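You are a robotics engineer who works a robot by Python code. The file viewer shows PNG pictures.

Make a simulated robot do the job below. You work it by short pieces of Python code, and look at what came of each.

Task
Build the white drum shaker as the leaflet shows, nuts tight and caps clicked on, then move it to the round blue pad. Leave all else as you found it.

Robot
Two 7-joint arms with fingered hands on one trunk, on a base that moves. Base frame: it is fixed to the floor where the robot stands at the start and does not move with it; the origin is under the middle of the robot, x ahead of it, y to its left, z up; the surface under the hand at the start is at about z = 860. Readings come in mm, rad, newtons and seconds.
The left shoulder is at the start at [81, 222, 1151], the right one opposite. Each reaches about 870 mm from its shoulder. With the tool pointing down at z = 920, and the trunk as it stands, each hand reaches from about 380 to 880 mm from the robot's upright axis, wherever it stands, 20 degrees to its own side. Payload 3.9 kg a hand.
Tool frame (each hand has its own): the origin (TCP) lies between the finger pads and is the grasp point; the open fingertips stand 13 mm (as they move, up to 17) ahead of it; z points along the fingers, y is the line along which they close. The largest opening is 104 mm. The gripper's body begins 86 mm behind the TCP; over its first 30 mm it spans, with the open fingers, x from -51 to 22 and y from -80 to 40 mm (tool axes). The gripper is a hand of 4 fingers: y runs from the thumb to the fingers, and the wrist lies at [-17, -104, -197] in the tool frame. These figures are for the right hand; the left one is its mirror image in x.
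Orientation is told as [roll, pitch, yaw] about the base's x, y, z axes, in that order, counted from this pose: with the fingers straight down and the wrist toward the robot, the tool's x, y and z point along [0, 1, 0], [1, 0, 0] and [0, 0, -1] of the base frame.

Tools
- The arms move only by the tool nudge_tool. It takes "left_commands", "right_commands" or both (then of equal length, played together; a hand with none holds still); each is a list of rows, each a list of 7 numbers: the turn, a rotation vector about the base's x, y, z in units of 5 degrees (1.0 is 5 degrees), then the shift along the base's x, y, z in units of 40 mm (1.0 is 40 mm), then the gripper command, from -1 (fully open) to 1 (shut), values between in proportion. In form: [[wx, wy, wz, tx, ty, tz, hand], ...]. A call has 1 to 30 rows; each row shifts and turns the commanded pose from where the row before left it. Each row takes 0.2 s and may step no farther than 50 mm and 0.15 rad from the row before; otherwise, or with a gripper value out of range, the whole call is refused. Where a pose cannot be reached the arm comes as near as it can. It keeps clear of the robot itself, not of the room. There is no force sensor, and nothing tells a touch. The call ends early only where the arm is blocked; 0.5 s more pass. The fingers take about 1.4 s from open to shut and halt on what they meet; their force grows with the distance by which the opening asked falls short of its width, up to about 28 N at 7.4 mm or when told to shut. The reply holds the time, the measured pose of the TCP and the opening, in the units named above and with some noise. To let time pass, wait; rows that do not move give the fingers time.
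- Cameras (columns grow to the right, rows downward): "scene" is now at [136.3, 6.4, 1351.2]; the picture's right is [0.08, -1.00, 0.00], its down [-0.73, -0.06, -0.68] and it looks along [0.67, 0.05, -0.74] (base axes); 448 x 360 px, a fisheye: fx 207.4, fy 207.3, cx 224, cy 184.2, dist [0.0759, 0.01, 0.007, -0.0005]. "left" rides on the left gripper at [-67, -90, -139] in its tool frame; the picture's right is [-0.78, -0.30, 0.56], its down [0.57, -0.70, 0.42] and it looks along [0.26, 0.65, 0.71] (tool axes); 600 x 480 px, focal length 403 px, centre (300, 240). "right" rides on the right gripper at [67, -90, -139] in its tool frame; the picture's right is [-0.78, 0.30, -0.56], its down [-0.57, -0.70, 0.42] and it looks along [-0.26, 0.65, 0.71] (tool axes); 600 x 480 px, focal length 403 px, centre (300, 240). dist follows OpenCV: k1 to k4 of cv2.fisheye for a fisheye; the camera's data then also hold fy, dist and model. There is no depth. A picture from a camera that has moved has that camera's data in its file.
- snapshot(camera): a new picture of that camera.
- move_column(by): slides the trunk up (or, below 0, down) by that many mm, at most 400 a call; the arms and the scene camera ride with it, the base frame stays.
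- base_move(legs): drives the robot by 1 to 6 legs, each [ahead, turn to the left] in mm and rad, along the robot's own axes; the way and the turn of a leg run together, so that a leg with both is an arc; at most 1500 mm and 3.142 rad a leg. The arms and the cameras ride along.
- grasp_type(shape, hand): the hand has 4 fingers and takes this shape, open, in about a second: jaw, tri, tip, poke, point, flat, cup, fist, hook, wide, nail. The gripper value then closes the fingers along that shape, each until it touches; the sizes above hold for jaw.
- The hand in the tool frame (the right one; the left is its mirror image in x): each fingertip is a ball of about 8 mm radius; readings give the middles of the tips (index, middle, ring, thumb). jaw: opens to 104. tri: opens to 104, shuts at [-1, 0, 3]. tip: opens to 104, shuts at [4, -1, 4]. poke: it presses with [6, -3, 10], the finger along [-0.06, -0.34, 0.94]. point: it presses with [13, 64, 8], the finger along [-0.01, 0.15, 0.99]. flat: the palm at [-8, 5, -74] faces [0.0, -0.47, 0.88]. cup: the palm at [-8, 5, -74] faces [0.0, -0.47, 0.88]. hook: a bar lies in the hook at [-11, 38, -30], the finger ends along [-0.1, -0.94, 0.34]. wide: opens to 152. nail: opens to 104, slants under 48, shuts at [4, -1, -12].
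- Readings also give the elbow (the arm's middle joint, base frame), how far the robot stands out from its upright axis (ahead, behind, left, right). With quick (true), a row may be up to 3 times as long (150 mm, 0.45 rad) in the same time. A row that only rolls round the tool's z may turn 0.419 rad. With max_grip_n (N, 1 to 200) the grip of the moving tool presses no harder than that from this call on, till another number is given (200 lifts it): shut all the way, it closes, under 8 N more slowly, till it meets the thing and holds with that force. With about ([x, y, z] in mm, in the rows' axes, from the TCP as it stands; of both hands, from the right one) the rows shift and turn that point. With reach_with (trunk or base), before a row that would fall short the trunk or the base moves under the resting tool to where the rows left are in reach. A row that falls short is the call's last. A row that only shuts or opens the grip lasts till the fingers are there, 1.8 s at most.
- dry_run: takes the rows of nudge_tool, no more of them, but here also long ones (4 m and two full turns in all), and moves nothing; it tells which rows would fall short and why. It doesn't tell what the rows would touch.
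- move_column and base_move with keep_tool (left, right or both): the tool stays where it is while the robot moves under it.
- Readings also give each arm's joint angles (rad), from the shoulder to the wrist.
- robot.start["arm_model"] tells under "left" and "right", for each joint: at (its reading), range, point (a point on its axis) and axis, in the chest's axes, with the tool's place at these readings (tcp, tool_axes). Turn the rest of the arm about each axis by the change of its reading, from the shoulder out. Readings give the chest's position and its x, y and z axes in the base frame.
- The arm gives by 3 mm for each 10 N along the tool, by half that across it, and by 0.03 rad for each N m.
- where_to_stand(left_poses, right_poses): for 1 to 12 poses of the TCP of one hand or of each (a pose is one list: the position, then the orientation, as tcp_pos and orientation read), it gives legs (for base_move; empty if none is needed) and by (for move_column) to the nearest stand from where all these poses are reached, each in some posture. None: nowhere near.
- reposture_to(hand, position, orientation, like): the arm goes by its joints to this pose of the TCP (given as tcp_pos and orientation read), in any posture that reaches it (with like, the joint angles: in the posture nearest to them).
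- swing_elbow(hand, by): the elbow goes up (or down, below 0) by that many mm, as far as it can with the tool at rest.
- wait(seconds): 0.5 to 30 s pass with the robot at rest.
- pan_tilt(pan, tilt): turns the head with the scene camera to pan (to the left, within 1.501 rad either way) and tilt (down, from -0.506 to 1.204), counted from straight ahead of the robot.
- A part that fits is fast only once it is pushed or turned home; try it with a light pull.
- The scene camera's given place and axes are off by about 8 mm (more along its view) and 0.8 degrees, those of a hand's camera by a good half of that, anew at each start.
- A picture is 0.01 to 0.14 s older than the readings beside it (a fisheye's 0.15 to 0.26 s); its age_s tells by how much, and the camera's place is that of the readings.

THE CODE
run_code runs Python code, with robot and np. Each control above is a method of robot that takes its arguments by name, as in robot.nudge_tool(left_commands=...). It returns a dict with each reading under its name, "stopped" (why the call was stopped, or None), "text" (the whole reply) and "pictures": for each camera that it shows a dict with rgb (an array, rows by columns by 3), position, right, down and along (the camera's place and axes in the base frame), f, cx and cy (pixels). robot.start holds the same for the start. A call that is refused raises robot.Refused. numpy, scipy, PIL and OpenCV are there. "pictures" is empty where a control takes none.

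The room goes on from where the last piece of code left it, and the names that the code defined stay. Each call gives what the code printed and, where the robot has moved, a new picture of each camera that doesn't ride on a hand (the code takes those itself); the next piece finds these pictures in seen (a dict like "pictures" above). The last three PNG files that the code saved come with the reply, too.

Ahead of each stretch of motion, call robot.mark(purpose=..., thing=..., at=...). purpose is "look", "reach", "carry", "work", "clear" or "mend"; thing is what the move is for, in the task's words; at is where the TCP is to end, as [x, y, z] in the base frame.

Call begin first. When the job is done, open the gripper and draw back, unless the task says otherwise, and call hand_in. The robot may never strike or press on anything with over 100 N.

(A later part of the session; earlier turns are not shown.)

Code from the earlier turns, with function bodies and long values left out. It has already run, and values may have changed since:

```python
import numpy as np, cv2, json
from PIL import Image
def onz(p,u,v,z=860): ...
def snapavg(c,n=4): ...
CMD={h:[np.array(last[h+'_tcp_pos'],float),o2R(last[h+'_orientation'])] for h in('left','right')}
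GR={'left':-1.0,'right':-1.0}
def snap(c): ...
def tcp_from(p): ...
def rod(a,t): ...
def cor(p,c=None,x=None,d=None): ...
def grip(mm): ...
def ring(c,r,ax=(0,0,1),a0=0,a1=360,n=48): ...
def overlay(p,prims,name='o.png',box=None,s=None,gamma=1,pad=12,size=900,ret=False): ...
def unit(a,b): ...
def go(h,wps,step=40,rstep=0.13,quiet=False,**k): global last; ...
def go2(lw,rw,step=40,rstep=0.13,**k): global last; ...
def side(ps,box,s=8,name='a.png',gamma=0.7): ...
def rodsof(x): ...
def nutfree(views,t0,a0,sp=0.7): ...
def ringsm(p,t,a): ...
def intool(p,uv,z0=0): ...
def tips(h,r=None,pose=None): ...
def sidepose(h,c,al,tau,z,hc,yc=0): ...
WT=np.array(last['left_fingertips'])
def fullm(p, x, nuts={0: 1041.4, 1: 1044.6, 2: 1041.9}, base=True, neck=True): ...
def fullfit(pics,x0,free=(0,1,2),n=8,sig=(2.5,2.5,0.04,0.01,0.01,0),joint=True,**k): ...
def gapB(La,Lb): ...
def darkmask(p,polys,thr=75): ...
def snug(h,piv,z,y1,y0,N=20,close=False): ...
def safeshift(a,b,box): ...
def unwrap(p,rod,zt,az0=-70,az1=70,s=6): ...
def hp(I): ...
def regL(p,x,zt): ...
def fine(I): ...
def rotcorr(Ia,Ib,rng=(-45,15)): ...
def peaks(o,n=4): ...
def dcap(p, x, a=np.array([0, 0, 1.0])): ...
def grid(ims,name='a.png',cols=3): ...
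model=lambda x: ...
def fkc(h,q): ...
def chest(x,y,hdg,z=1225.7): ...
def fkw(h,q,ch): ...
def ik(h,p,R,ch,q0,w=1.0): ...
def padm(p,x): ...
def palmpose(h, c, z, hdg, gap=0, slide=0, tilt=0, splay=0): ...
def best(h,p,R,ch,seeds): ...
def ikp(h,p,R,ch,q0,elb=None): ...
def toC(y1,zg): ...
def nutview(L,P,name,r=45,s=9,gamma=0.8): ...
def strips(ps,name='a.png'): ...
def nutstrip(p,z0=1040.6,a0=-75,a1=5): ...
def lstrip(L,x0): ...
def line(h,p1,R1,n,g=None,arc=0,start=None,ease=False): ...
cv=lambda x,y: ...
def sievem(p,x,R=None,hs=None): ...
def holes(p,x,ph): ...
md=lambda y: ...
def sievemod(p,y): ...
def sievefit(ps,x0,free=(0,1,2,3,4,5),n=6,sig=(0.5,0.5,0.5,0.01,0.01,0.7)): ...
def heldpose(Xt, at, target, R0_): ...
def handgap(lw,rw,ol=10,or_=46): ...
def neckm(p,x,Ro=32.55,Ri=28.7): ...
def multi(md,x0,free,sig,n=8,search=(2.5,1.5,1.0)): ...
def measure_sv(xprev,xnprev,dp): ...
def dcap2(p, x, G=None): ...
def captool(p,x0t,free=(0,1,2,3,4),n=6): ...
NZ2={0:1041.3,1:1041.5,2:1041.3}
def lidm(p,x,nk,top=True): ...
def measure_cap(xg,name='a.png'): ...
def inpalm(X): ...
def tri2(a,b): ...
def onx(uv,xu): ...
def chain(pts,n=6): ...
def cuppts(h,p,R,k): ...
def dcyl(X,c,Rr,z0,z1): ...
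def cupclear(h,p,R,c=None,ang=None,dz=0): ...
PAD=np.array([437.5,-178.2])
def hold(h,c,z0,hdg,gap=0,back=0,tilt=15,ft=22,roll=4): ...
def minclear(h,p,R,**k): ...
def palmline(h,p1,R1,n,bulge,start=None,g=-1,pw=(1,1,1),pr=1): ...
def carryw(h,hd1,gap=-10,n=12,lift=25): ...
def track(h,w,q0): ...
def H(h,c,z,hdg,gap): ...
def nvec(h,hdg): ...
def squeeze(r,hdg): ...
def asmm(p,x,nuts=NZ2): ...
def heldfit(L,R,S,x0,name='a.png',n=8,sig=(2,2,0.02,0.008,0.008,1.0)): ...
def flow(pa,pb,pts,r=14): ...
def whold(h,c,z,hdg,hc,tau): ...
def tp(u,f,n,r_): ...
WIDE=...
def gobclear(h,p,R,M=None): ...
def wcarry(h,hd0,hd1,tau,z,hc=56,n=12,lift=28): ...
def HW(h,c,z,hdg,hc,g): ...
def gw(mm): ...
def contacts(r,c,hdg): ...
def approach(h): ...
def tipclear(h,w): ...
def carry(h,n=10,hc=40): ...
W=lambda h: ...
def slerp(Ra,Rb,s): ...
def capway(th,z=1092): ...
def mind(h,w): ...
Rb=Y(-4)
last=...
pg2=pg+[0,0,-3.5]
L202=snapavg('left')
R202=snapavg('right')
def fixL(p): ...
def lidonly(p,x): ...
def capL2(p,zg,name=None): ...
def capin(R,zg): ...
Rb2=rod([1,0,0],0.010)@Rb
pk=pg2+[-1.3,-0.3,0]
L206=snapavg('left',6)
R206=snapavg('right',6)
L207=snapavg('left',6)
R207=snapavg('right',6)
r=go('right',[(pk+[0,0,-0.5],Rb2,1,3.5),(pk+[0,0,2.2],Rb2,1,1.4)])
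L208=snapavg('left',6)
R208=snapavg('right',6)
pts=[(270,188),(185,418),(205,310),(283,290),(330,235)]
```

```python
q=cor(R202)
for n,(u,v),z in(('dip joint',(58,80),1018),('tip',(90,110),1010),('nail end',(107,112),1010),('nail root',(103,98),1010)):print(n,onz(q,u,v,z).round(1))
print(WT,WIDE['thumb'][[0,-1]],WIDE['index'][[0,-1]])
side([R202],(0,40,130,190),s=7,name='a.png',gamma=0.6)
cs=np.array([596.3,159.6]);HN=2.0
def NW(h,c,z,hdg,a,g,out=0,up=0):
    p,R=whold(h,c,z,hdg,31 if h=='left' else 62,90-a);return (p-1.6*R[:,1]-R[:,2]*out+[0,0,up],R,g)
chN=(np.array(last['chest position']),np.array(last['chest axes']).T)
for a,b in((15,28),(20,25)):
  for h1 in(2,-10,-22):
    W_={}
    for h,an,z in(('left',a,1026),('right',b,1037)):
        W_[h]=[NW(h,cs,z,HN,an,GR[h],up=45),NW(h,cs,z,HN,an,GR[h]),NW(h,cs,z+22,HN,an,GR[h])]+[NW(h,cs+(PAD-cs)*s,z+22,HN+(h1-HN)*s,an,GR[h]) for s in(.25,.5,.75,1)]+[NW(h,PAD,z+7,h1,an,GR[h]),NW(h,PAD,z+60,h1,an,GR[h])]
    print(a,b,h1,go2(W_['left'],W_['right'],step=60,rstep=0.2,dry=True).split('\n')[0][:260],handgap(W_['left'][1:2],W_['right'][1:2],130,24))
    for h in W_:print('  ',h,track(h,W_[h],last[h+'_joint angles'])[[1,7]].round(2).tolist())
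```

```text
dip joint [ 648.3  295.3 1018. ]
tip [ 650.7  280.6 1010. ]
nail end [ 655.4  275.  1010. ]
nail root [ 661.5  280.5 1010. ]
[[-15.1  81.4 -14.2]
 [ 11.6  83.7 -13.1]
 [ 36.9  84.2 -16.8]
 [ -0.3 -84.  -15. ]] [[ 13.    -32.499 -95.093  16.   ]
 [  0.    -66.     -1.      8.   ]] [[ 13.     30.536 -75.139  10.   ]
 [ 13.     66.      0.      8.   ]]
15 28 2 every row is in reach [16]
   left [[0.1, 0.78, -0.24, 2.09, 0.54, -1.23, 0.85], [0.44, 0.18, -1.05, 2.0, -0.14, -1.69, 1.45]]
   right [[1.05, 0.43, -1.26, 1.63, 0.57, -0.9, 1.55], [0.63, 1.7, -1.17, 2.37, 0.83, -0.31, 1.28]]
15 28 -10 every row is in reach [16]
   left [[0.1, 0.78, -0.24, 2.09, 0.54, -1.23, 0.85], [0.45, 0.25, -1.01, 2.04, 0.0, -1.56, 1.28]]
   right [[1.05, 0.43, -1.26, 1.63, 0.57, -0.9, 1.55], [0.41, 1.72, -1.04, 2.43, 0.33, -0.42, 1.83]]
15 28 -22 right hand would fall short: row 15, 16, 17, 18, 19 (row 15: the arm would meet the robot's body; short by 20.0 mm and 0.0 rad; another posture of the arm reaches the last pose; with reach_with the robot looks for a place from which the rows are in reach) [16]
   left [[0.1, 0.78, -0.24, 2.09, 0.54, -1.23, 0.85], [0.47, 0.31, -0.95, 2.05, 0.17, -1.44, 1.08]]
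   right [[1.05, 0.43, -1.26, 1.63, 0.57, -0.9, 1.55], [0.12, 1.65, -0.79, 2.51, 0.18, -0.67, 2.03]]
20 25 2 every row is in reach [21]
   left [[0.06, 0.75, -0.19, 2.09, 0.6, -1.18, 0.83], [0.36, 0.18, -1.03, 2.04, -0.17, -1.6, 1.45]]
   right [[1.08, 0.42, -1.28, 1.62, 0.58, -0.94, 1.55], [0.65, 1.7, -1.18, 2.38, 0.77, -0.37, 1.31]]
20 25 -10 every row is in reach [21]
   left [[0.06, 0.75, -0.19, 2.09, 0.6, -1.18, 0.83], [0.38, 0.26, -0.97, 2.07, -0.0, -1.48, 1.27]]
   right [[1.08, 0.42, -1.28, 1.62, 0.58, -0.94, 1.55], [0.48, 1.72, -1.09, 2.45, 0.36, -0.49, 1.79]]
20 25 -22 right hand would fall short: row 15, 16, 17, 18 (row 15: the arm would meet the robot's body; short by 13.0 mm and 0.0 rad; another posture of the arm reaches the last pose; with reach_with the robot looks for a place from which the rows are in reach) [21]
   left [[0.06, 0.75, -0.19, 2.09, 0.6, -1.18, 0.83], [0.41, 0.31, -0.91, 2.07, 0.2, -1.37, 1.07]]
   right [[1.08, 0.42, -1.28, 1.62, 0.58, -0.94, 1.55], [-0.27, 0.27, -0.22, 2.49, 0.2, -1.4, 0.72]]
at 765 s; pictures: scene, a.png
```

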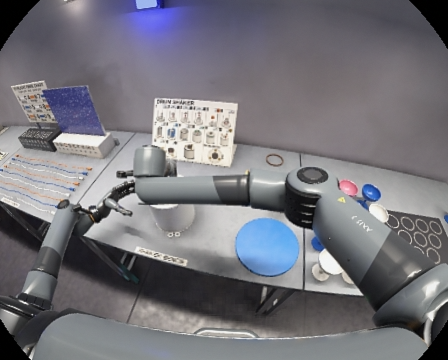

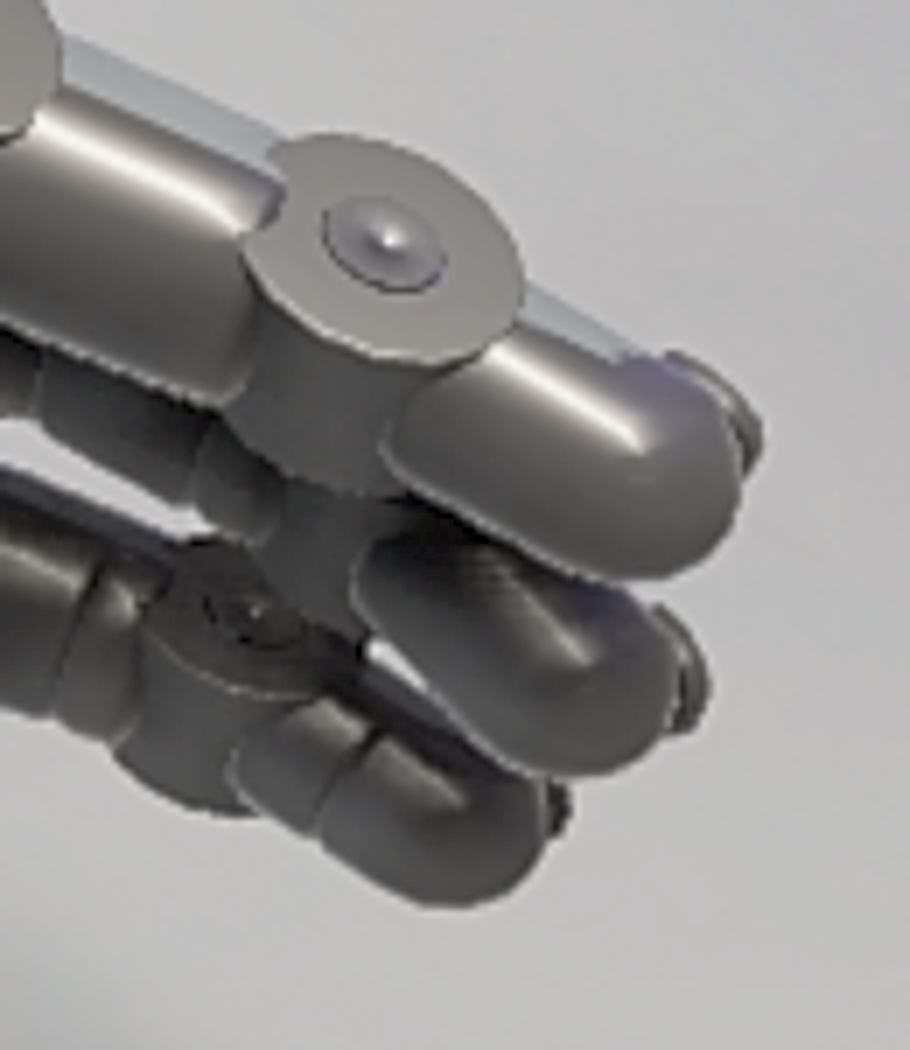

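```python
AL,AR=17,27;ZN={'left':1034.5,'right':1033.5};TT={'left':np.array([-0.7,1.6,-4.8]),'right':np.array([0,1.6,5.5])};OF2={'left':np.zeros(3),'right':np.zeros(3)}
def NW(h,c,dz,hdg,g,out=0):
    p,R=whold(h,c,ZN[h]+dz,hdg,31 if h=='left' else 62,90-(AL if h=='left' else AR));return (p-R@TT[h]-R[:,2]*out+OF2[h],R,g)
pR,RR_,_=NW('right',cs,0,HN,0,out=24);pL,RL_,_=NW('left',cs,0,HN,0,out=24)
p0,Ra=CMD['right'];p0=np.r_[p0[:2],1035.2]
wr=[(p0,Ra,grip(100)),(p0,Ra,grip(100)),(p0,Ra,grip(100)),(p0+[0,0,10],Ra,grip(100)),(p0+[0,-3,24],Ra,grip(100)),(p0+[0,-22,33],slerp(Ra,RR_,.25),grip(90)),(p0+[1,-44,34],slerp(Ra,RR_,.5),grip(70)),(p0+[1,-62,31],slerp(Ra,RR_,.76),grip(52)),(pR,RR_,grip(42))]
q0_,Qa=CMD['left']
wl=[(q0_+(pL-q0_)*[s,s**2.2,np.sin(s*np.pi/2)**1.0]+[0,0,16*np.sin(np.pi*s)],slerp(Qa,RL_,s),gw(116+32*min(1,s*1.5))) for s in np.linspace(0,1,12)[1:]]
z13=np.r_[cs,np.radians(-88),0,0,0]
print(pL,pR);print(mind('left',wl));print(handgap(wl,wr,140,60))
print(go2(wl,wr,dry=True,step=45,rstep=0.145).split('\n')[0])
```

```text
[ 593.4    196.804 1052.656] [ 597.332   84.197 1059.785]
[43, 43, 44, 44, 43, 42, 36, 28, 19, 12, 2]
[97, 94, 89, 73, 56, 71, 87, 98, 100, 69, 37]
every row is in reach
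at 765 s; pictures: scene
```

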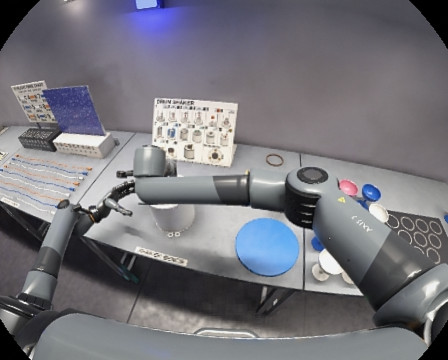

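```python
robot.mark(purpose='reach',thing='nuts of the white drum shaker',at=NW('right',cs,0,HN,0)[0].round().tolist())
r=go2(wl,wr,step=45,rstep=0.145)
for h in CMD: print(h,r[h+'_fingertips'],r[h+'_joint angles'])
L209=snapavg('left',5);R209=snapavg('right',5)
Image.fromarray(np.hstack([L209['rgb'],R209['rgb']])).resize((1800,720),Image.BICUBIC).save('a.png')
```

```text
left pos [ 593.   197.5 1052.2] ori [-0.293, 0.003, 0.034] open 149.4 err [-0.4    0.696 -0.456] rerr 0.005
right pos [ 597.5   83.1 1058.7] ori [0.473, -0.002, 0.033] open 41.8 err [ 0.168 -1.097 -1.085] rerr 0.003
left [[-16.0, 80.0, -12.9], [10.8, 82.3, -12.0], [36.7, 81.2, -15.2], [0.1, -82.4, -12.8]] [0.272, 1.363, -0.567, 2.157, 0.759, -0.881, 1.262]
right [[8.7, 28.3, 4.6], [-11.1, 28.2, 4.1], [-30.1, -6.5, -53.5], [0.0, -29.0, 2.7]] [1.086, 0.492, -1.258, 1.686, 0.614, -0.927, 1.546]
at 768 s; pictures: scene, a.png
```

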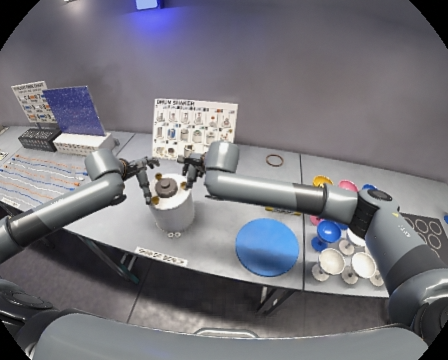

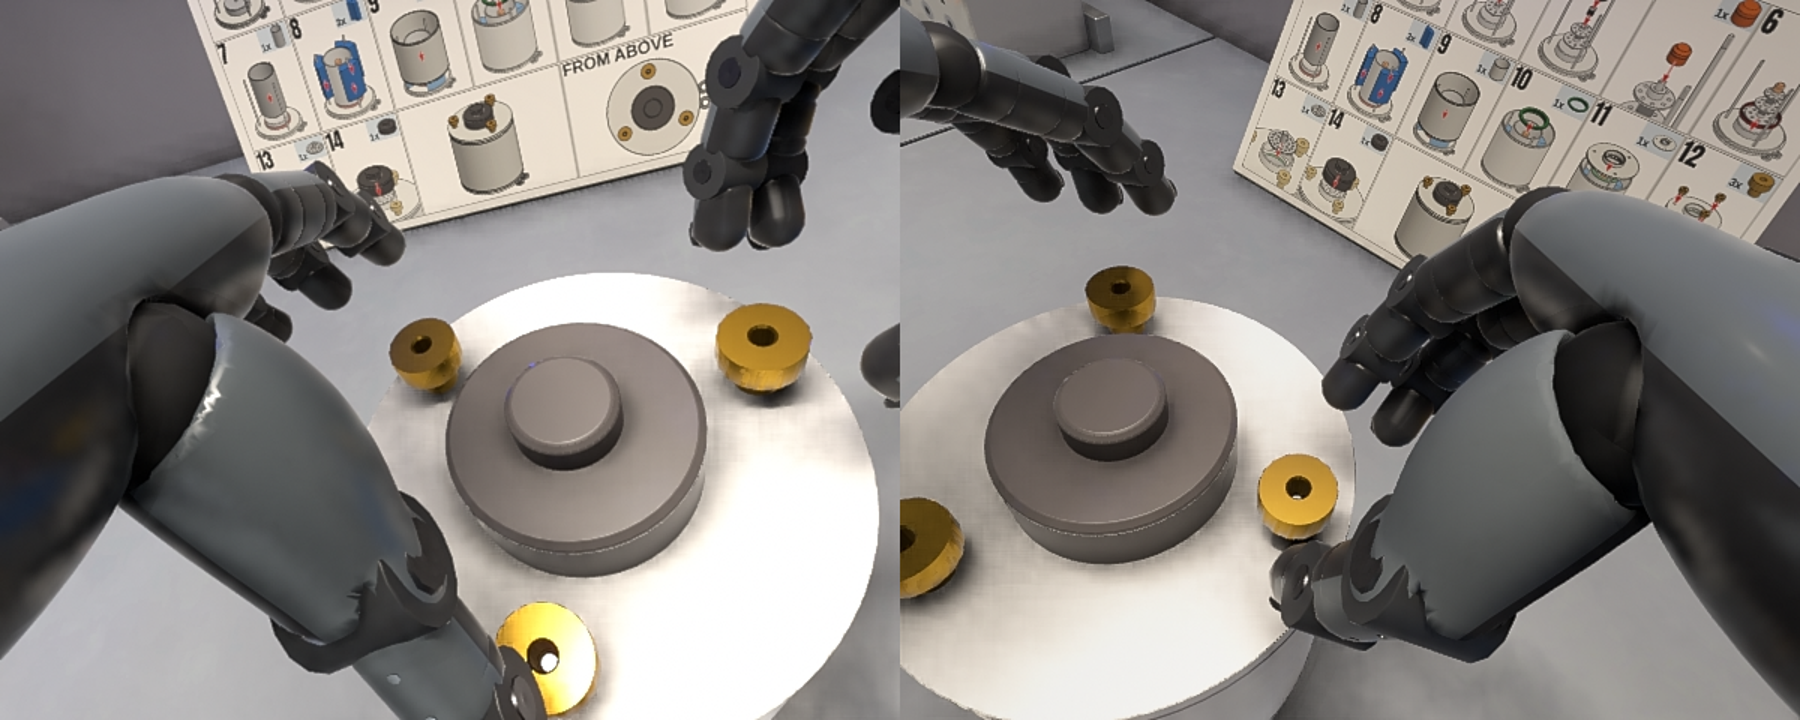

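```python
def ownfit(p,x0,free=(0,1,2,5),n=10,sig=(1.5,1.5,0.02,0.004,0.004,1.5)):
    p['dp']=np.zeros(6)
    md=lambda x:asmm(p,x)[1:]+[(p,*ring(np.array([x[0],x[1],862.5+x[5]])+unit(x[3],x[4])*157.5,79.5,unit(x[3],x[4]),n=150))]
    x=multi(md,x0,free,sig,n=n,search=(6,3,1.5,1.0));return x,md
def nuts3(x,z=1036.3):
    a=unit(x[3],x[4]);o=np.array([x[0],x[1],862.5+x[5]]);e1=np.array([np.cos(x[2]),np.sin(x[2]),0]);e1-=a*(a@e1);e1/=np.linalg.norm(e1);e2=np.cross(a,e1)
    return np.array([o+a*(z-862.5)+62*(np.cos(i*2*np.pi/3)*e1+np.sin(i*2*np.pi/3)*e2) for i in range(3)])
XX={};ims=[]
for h,p in(('left',L209),('right',R209)):
    x,md=ownfit(p,z13);XX[h]=x;t,Q=tcp_from(p)
    print(h,x.round(2),np.degrees(x[2]).round(2),'tcp-cmd',(t-CMD[h][0]).round(2),'nuts in tool\n',((nuts3(x)-t)@Q).round(1))
    ims.append(overlay(p,md(x),ret=True,box=(240,160,600,480) if h=='left' else (0,160,360,480),s=2))
grid(ims,'a.png',cols=2)
```

```text
[(10299, [597.189, 157.738, -1.551, 0.0, 0.0, -1.24]), (10187, [597.309, 157.786, -1.535, 0.0, 0.0, -1.667]), (10131, [597.314, 157.767, -1.535, 0.0, 0.0, -1.65])]
left [597.19 157.74  -1.55   0.     0.    -1.24] -88.86 tcp-cmd [-0.42 -1.04 -0.54] nuts in tool
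 [[-91.    2.2  45.1]
 [ -2.7  57.1  18.4]
 [ -1.2 -50.3  18.3]]
[(9964, [597.724, 158.496, -1.533, 0.0, 0.0, -1.003]), (9908, [597.74, 158.457, -1.532, 0.0, 0.0, -0.983]), (9791, [596.111, 157.776, -1.538, 0.0, 0.0, 0.52])]
right [597.72 158.5   -1.53   0.     0.    -1.  ] -87.84 tcp-cmd [ 0.73 -2.79 -0.24] nuts in tool
 [[  2.4   2.5  28.4]
 [ 85.3  56.   70.7]
 [ 85.2 -51.4  70.6]]
at 768 s; pictures: a.png
```

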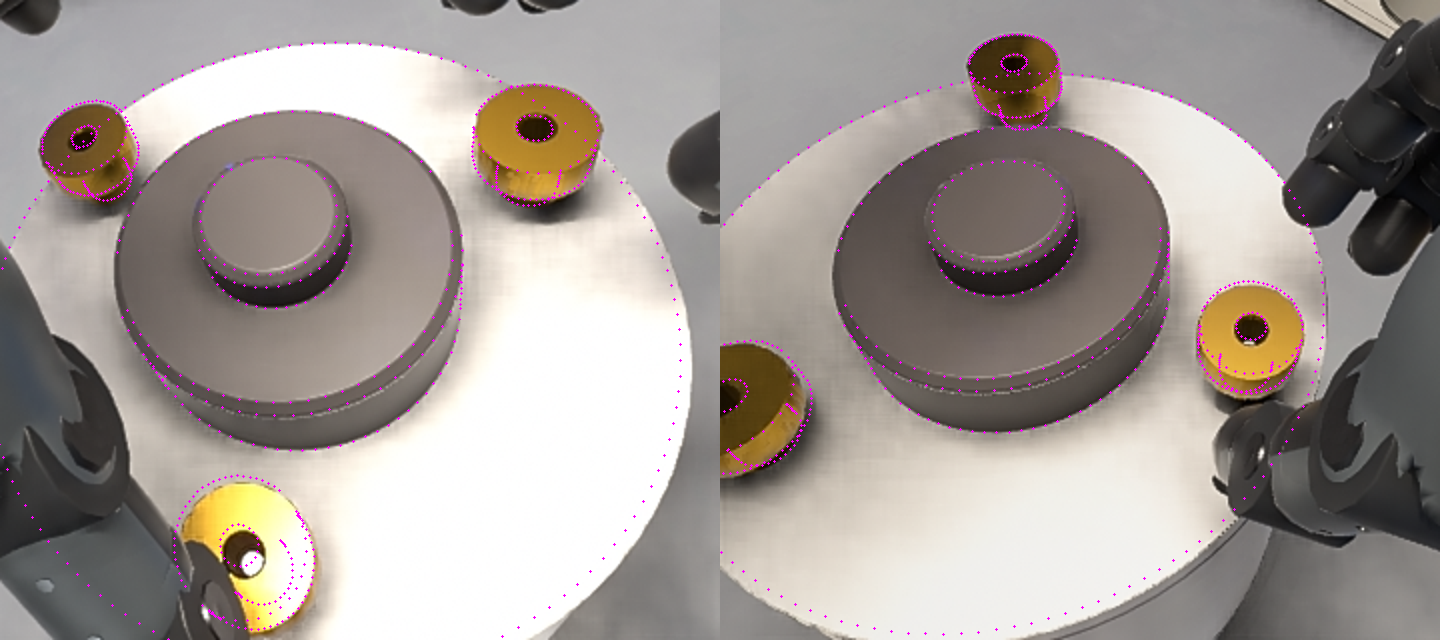

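```python
ims=[]
for h,p in(('left',L209),('right',R209)):
    md=lambda x:fullm(p,x,nuts=NZ2,neck=False,base=False)[3:]
    x=multi(md,XX[h],(0,1,2,5),[.8,.8,.01,0,0,.8],n=10,search=(4,2,1.2));t,Q=tcp_from(p);XX[h+'n']=x
    N_=(nuts3(x,ZN[h])-t)@Q;n_=N_[1:].mean(0) if h=='left' else N_[0]
    if h=='right': TT[h]=np.array([-0.6,1.2,3.8])
    d=n_-(TT[h]+[0,0,24]);print(h,x.round(2),np.degrees(x[2]).round(2),'\n',N_.round(1),'delta',d.round(1))
    XX[h+'p']=CMD[h][0]+CMD[h][1]@(n_-TT[h]);print(' aim',XX[h+'p'],NW(h,cs,0,HN,0)[0])
    ims.append(overlay(p,md(x),ret=True,box=(240,160,600,480) if h=='left' else (0,160,360,480),s=2))
grid(ims,'a.png',cols=2)
```

```text
[(6983, [595.436, 157.905, -1.541, 0.0, 0.0, 0.055]), (6974, [595.402, 157.907, -1.541, 0.0, 0.0, 0.097]), (6968, [595.397, 157.912, -1.541, 0.0, 0.0, 0.103])]
left [595.44 157.91  -1.54   0.     0.     0.06] -88.3 
 [[-90.7   1.   45.5]
 [ -1.8  55.1  18.7]
 [ -1.4 -52.3  18.9]] delta [-0.9 -0.2 -0.4]
 aim [ 593.436  189.049 1030.344] [ 593.645  189.792 1029.705]
[(6624, [596.088, 157.826, -1.538, 0.0, 0.0, 0.497]), (6624, [596.076, 157.815, -1.538, 0.0, 0.0, 0.522]), (6623, [596.086, 157.82, -1.538, 0.0, 0.0, 0.506])]
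right [596.09 157.83  -1.54   0.     0.     0.5 ] -88.13 
 [[  1.3   0.6  29.3]
 [ 84.   54.5  71.5]
 [ 84.3 -52.9  71.6]] delta [ 1.9 -0.6  1.5]
 aim [ 596.231   97.412 1037.889] [ 597.306   96.406 1037.158]
at 768 s; pictures: a.png
```

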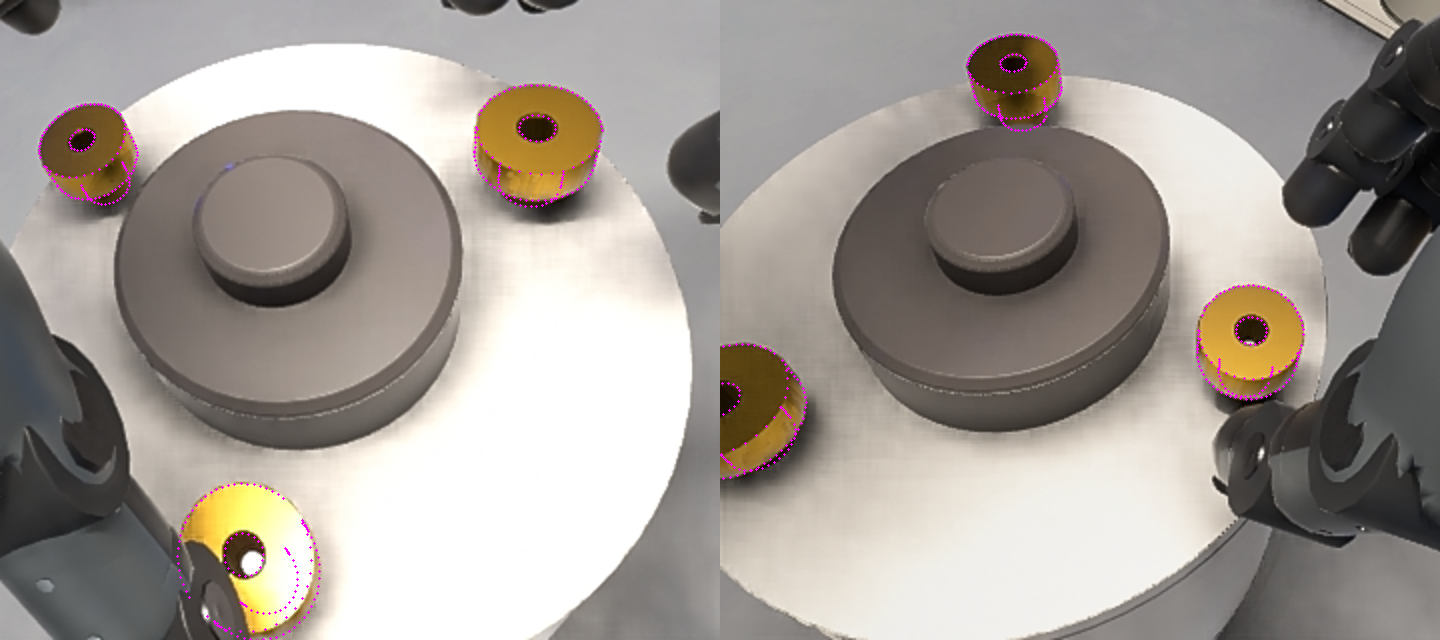

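```python
OF2['left']=np.array([594.0,189.1,1029.9])-NW('left',cs,0,HN,0)[0];OF2['right']=np.array([596.9,97.5,1037.3])-NW('right',cs,0,HN,0)[0]
wl=[NW('left',cs,0,HN,gw(o),out=u) for o,u in((146,15),(143,7),(141,2),(141,0))]
wr=[NW('right',cs,0,HN,grip(o),out=u) for o,u in((38,15),(36,7),(36,2),(36,0))]
r=go2(wl,wr)
for h in CMD: print(h,r[h+'_fingertips'],'\n',tips(h).round(1))
L210=snapavg('left',5);R210=snapavg('right',5)
Image.fromarray(np.hstack([L210['rgb'],R210['rgb']])).resize((1800,720),Image.BICUBIC).save('a.png')
print(nuts3(XX['leftn']).round(1))
```

```text
left pos [ 593.1  189.9 1029.9] ori [-0.297, 0.002, 0.033] open 139.8 err [-0.9  0.8  0. ] rerr 0.003
right pos [ 596.4   97.6 1037.2] ori [0.47, 0.0, 0.033] open 35.4 err [-0.5  0.1 -0.1] rerr 0.002
left [[-13.7, 76.7, -8.9], [11.1, 77.7, -8.5], [37.7, 77.6, -12.4], [-1.0, -79.5, -11.2]] 
 [[ 670.1  181.9 1042.3]
 [ 670.3  205.6 1034.6]
 [ 669.4  232.1 1030.6]
 [ 513.6  189.6 1041.1]]
right [[9.1, 25.8, 3.9], [-11.0, 24.7, 3.2], [-30.1, -6.5, -53.5], [-0.3, -26.8, 3.3]] 
 [[ 621.9  108.3 1037.8]
 [ 621.4   90.1 1029.4]
 [ 591.6   46.3 1071.3]
 [ 569.6   97.9 1034.1]]
[[ 597.3   95.9 1036.4]
 [ 648.2  190.5 1036.4]
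 [ 540.8  187.3 1036.4]]
at 769 s; pictures: scene, a.png
```

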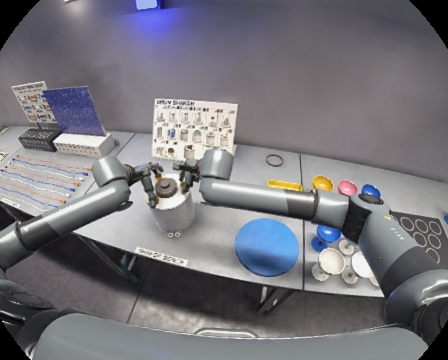

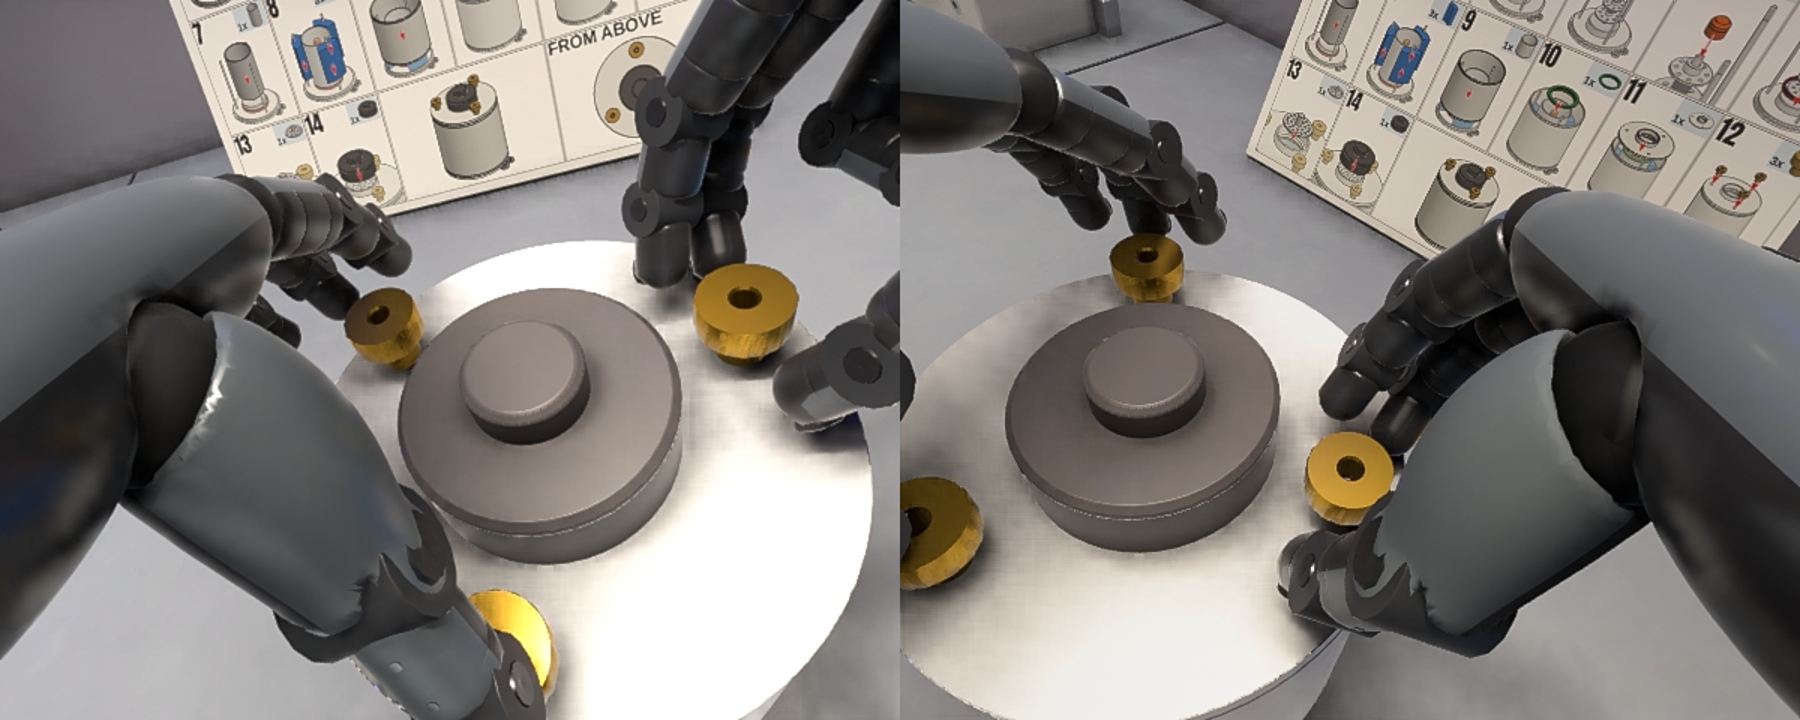

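```python
ims=[]
for h,p in(('left',L210),('right',R210)):
    p['dp']=np.zeros(6);md=lambda x:fullm(p,x,nuts=NZ2,neck=False,base=False)[3:]
    x=multi(md,XX[h+'n'],(0,1,2,5),[.8,.8,.01,0,0,.8],n=8,search=(4,2,1.2));t,Q=tcp_from(p);print(h,'nuts in tool',((nuts3(x,1034)-t)@Q).round(1).tolist())
    q=cor(p);M=md(x)
    for hh in CMD:
        T=tips(hh,pose=(t,Q)) if hh==h else tips(hh)
        for c_ in T:
            d=c_-np.array(q['position']);M.append((p,*ring(c_,8,d/np.linalg.norm(d),n=30)))
    ims.append(overlay(p,M,ret=True,box=(170,110,600,480) if h=='left' else (0,90,430,460),s=2))
grid(ims,'a.png',cols=2)
```

```text
[(5885, [595.696, 159.114, -1.537, 0.0, 0.0, 0.519]), (5879, [595.675, 159.116, -1.537, 0.0, 0.0, 0.544]), (5879, [595.681, 159.116, -1.537, 0.0, 0.0, 0.535])]
left nuts in tool [[-89.9, 1.0, 23.2], [-0.9, 54.7, -3.9], [-0.8, -52.7, -3.6]]
[(6284, [596.628, 159.138, -1.541, 0.0, 0.0, -0.173]), (6284, [596.624, 159.132, -1.541, 0.0, 0.0, -0.158]), (6283, [596.621, 159.132, -1.541, 0.0, 0.0, -0.164])]
right nuts in tool [[-1.3, 0.4, 3.4], [81.4, 54.4, 45.7], [81.8, -53.0, 45.7]]
at 769 s; pictures: a.png
```

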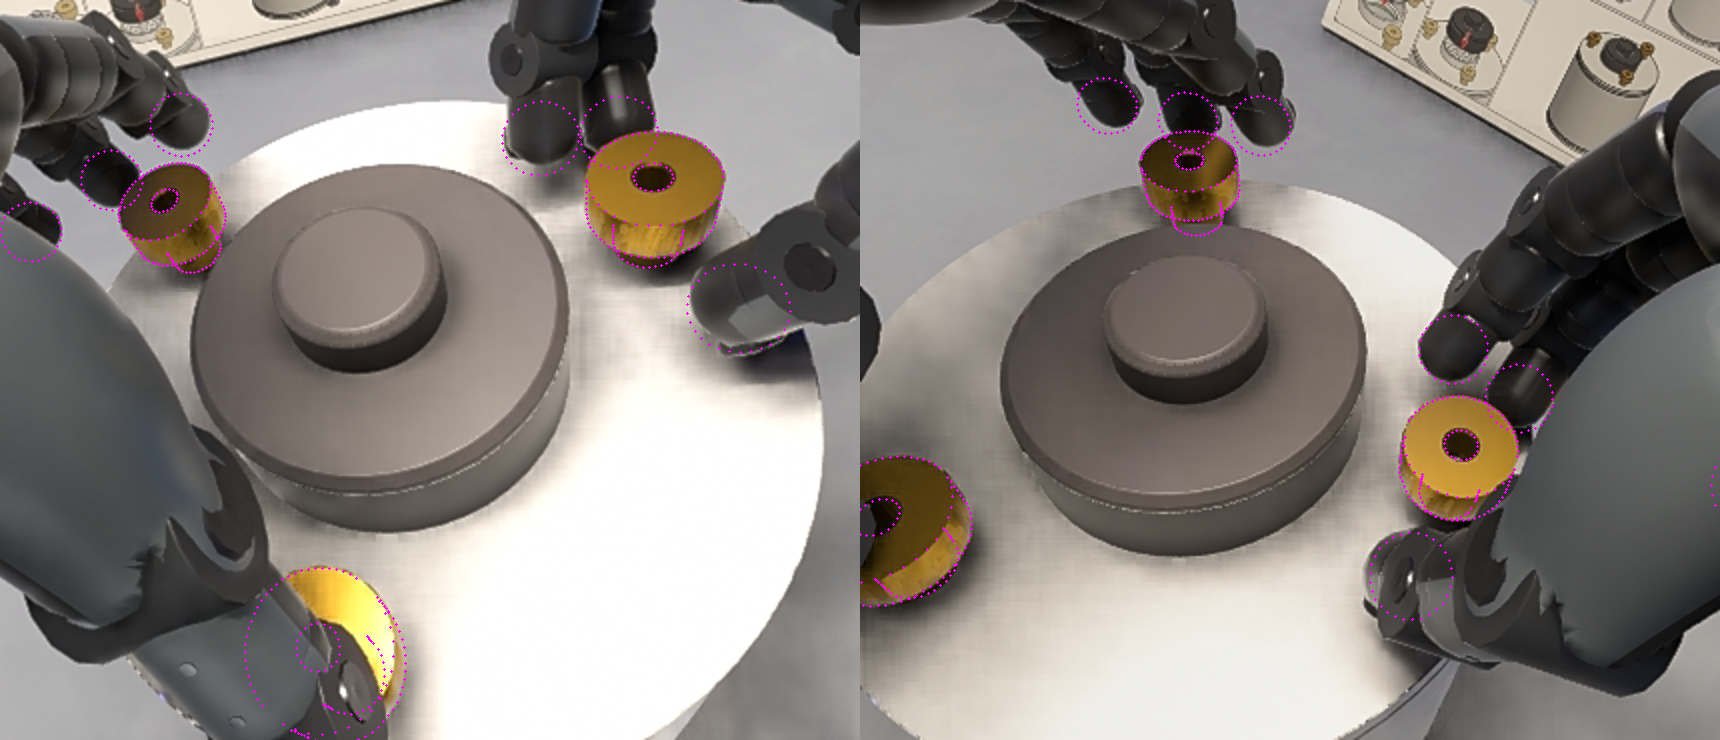

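```python
OF2['left']=OF2['left']+CMD['left'][1]@np.array([0,-0.3,2.0])
GL,GRR=gw(118),grip(11)
wl=[NW('left',cs,0,HN,gw(o)) for o in(136,131,127,122,118,118)]
wr=[NW('right',cs,0,HN,grip(o)) for o in(31,26,21,16,11,11)]
r=go2(wl,wr,max_grip_n=200)
for h in CMD: print(h,r[h+'_fingertips'],'\n',tips(h).round(1))
L211=snapavg('left',4);R211=snapavg('right',4);S211=snapavg('scene',4)
Image.fromarray(np.hstack([L211['rgb'],R211['rgb']])).resize((1800,720),Image.BICUBIC).save('a.png')
```

```text
left pos [ 593.8  190.2 1029.2] ori [-0.296, -0.004, 0.032] open 124.5 err [0.079 1.695 1.213] rerr 0.005
right pos [ 595.4   98.  1037.7] ori [0.471, -0.002, 0.032] open 18.3 err [-1.5  0.5  0.4] rerr 0.004
left [[-13.5, 68.0, -3.2], [10.8, 69.7, -0.8], [35.4, 66.1, -3.2], [0.2, -71.2, -3.8]] 
 [[ 662.1  180.4 1036.5]
 [ 663.1  203.  1027.1]
 [ 658.8  227.1 1022.2]
 [ 522.6  189.2 1032.5]]
right [[8.0, 16.5, 3.7], [-11.1, 18.3, 3.5], [-30.3, -5.1, -64.5], [0.7, -14.9, 1.7]] 
 [[ 611.6  107.3 1038.1]
 [ 614.    90.3 1029.6]
 [ 592.    41.6 1081.4]
 [ 580.5   98.9 1036.5]]
at 782 s; pictures: scene, a.png
```

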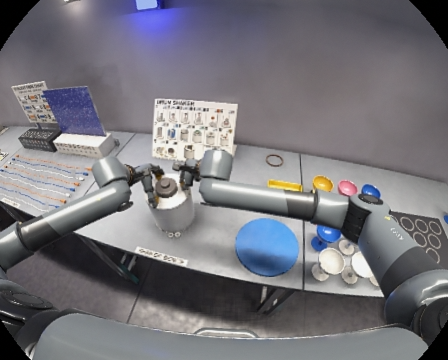

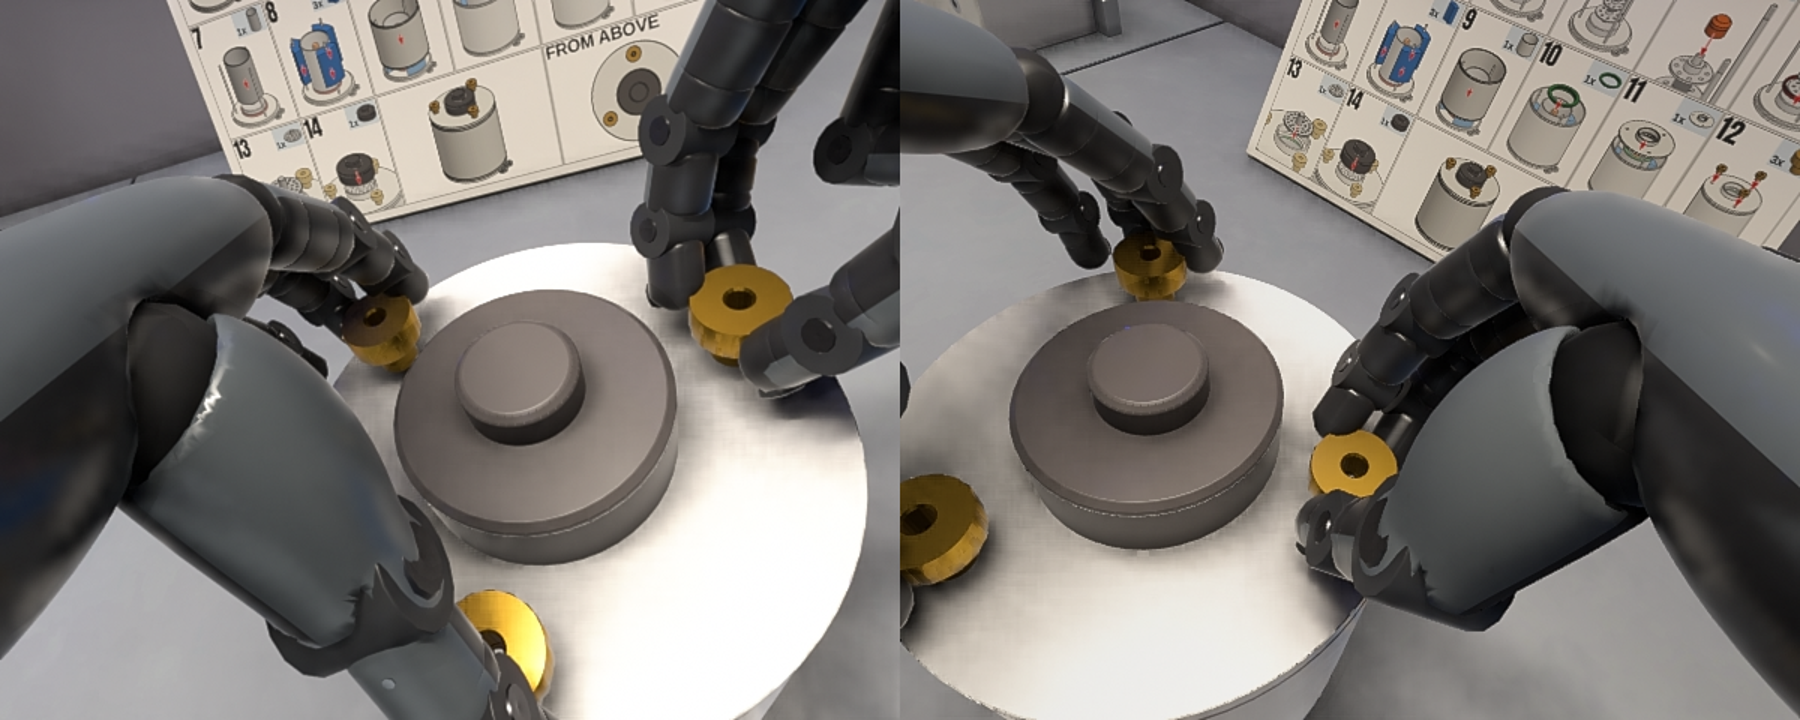

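```python
for i in range(3):
    r=robot.wait(seconds=0.5);last=r
    print(r['time_s'],[(r[h+'_tcp_pos'],r[h+'_opening']) for h in CMD]);print('   ',r['left_fingertips'],r['right_fingertips'])
L212=snap('left');R212=snap('right')
print(flow(L211,L212,[(250,212),(325,410),(492,200),(345,248),(275,185),(515,250),(320,80)],r=16).round(1).tolist())
print(flow(R211,R212,[(167,170),(22,355),(302,310),(165,242),(200,150),(280,350),(400,100)],r=16).round(1).tolist())
Image.fromarray(np.hstack([L212['rgb'],R212['rgb']])).resize((1800,720),Image.BICUBIC).save('a.png')
```

```text
782.9 [([593.6, 190.2, 1029.0], 124.4), ([595.4, 98.0, 1037.7], 18.3)]
    [[-13.5, 68.0, -3.2], [11.1, 70.6, -1.1], [35.4, 66.1, -3.2], [-0.1, -70.3, -3.7]] [[8.0, 16.5, 3.7], [-11.1, 18.3, 3.5], [-30.3, -5.1, -64.5], [0.7, -14.9, 1.7]]
783.5 [([593.9, 190.3, 1029.4], 124.8), ([595.4, 97.9, 1037.7], 18.2)]
    [[-13.5, 68.0, -3.2], [10.6, 69.4, -1.3], [35.4, 66.1, -3.2], [0.3, -71.4, -4.1]] [[8.0, 16.5, 3.7], [-11.1, 18.3, 3.5], [-30.3, -5.1, -64.5], [0.7, -14.9, 1.7]]
784.1 [([593.6, 190.2, 1029.3], 124.8), ([596.5, 97.6, 1037.9], 17.6)]
    [[-13.5, 68.0, -3.2], [10.6, 69.4, -1.3], [35.4, 66.1, -3.2], [0.3, -71.4, -4.1]] [[7.8, 16.6, 4.6], [-11.1, 18.3, 3.5], [-30.3, -5.1, -64.5], [0.7, -14.9, 1.7]]
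[[-0.20000000298023224, -0.30000001192092896], [-0.30000001192092896, -0.5], [-0.4000000059604645, -0.5], [0.10000000149011612, 0.20000000298023224], [-0.30000001192092896, -0.30000001192092896], [-1.100000023841858, -0.699999988079071], [-0.30000001192092896, -0.6000000238418579]]
[[-0.699999988079071, -0.10000000149011612], [-1.2999999523162842, -0.4000000059604645], [-1.2000000476837158, -0.30000001192092896], [-1.2999999523162842, 0.699999988079071], [-0.6000000238418579, -0.10000000149011612], [-1.399999976158142, -0.800000011920929], [-0.5, 0.30000001192092896]]
at 784 s; pictures: scene, a.png
```

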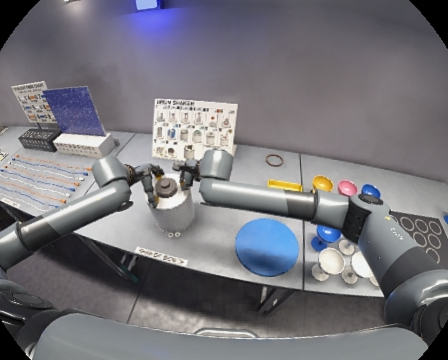

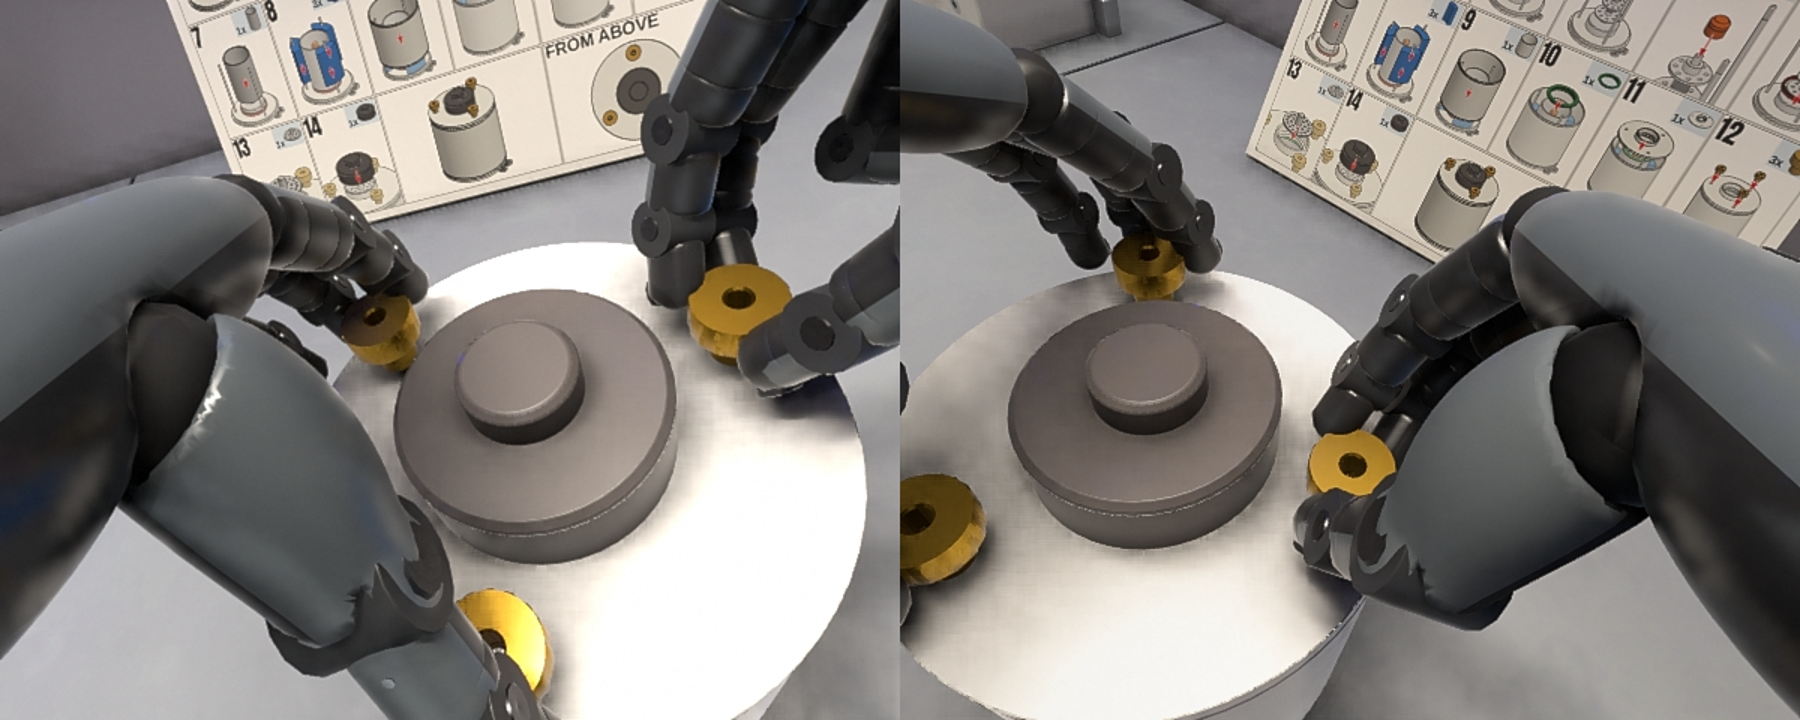

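```python
GL=gw(114)
robot.mark(purpose='carry',thing='white drum shaker',at=NW('right',PAD,7.5,HN-4,0)[0].round().tolist())
zs=(0,1.5,3.5,6,9,12,14)
r=go2([NW('left',cs,z,HN,GL) for z in zs],[NW('right',cs,z,HN,GRR) for z in zs])
for h in CMD: print(h,r[h+'_fingertips'])
L213=snap('left');R213=snap('right');S213=snap('scene')
print(flow(L212,L213,[(250,212),(325,410),(492,200),(345,248)],r=16).round(1).tolist())
print(flow(R212,R213,[(167,170),(22,355),(302,310),(165,242)],r=16).round(1).tolist())
Image.fromarray(np.vstack([np.hstack([L212['rgb'],R212['rgb']]),np.hstack([L213['rgb'],R213['rgb']])])).resize((1500,1200),Image.BICUBIC).save('a.png')
side([S211,S213],(125,160,220,250),s=7,name='b.png',gamma=1)
```

```text
left pos [ 595.9  188.9 1047.4] ori [-0.297, 0.004, 0.036] open 107.5 err [2.179 0.395 5.413] rerr 0.004
right pos [ 600.3   94.6 1053.4] ori [0.469, -0.007, 0.027] open 13.9 err [ 3.4 -2.9  2.1] rerr 0.011
left [[-12.1, 51.0, 2.6], [10.9, 64.7, -0.2], [35.0, 63.3, -2.0], [1.2, -56.7, 1.5]]
right [[7.8, 8.7, 0.7], [-11.2, 14.5, 4.1], [-30.3, -5.1, -64.5], [-0.3, 0.2, -1.7]]
[[nan, nan], [9.8, 3.9], [-5.9, -4.1], [-10.5, 2.3]]
[[nan, nan], [nan, nan], [nan, nan], [1.0, -0.8]]
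at 792 s; pictures: scene, a.png, b.png
```

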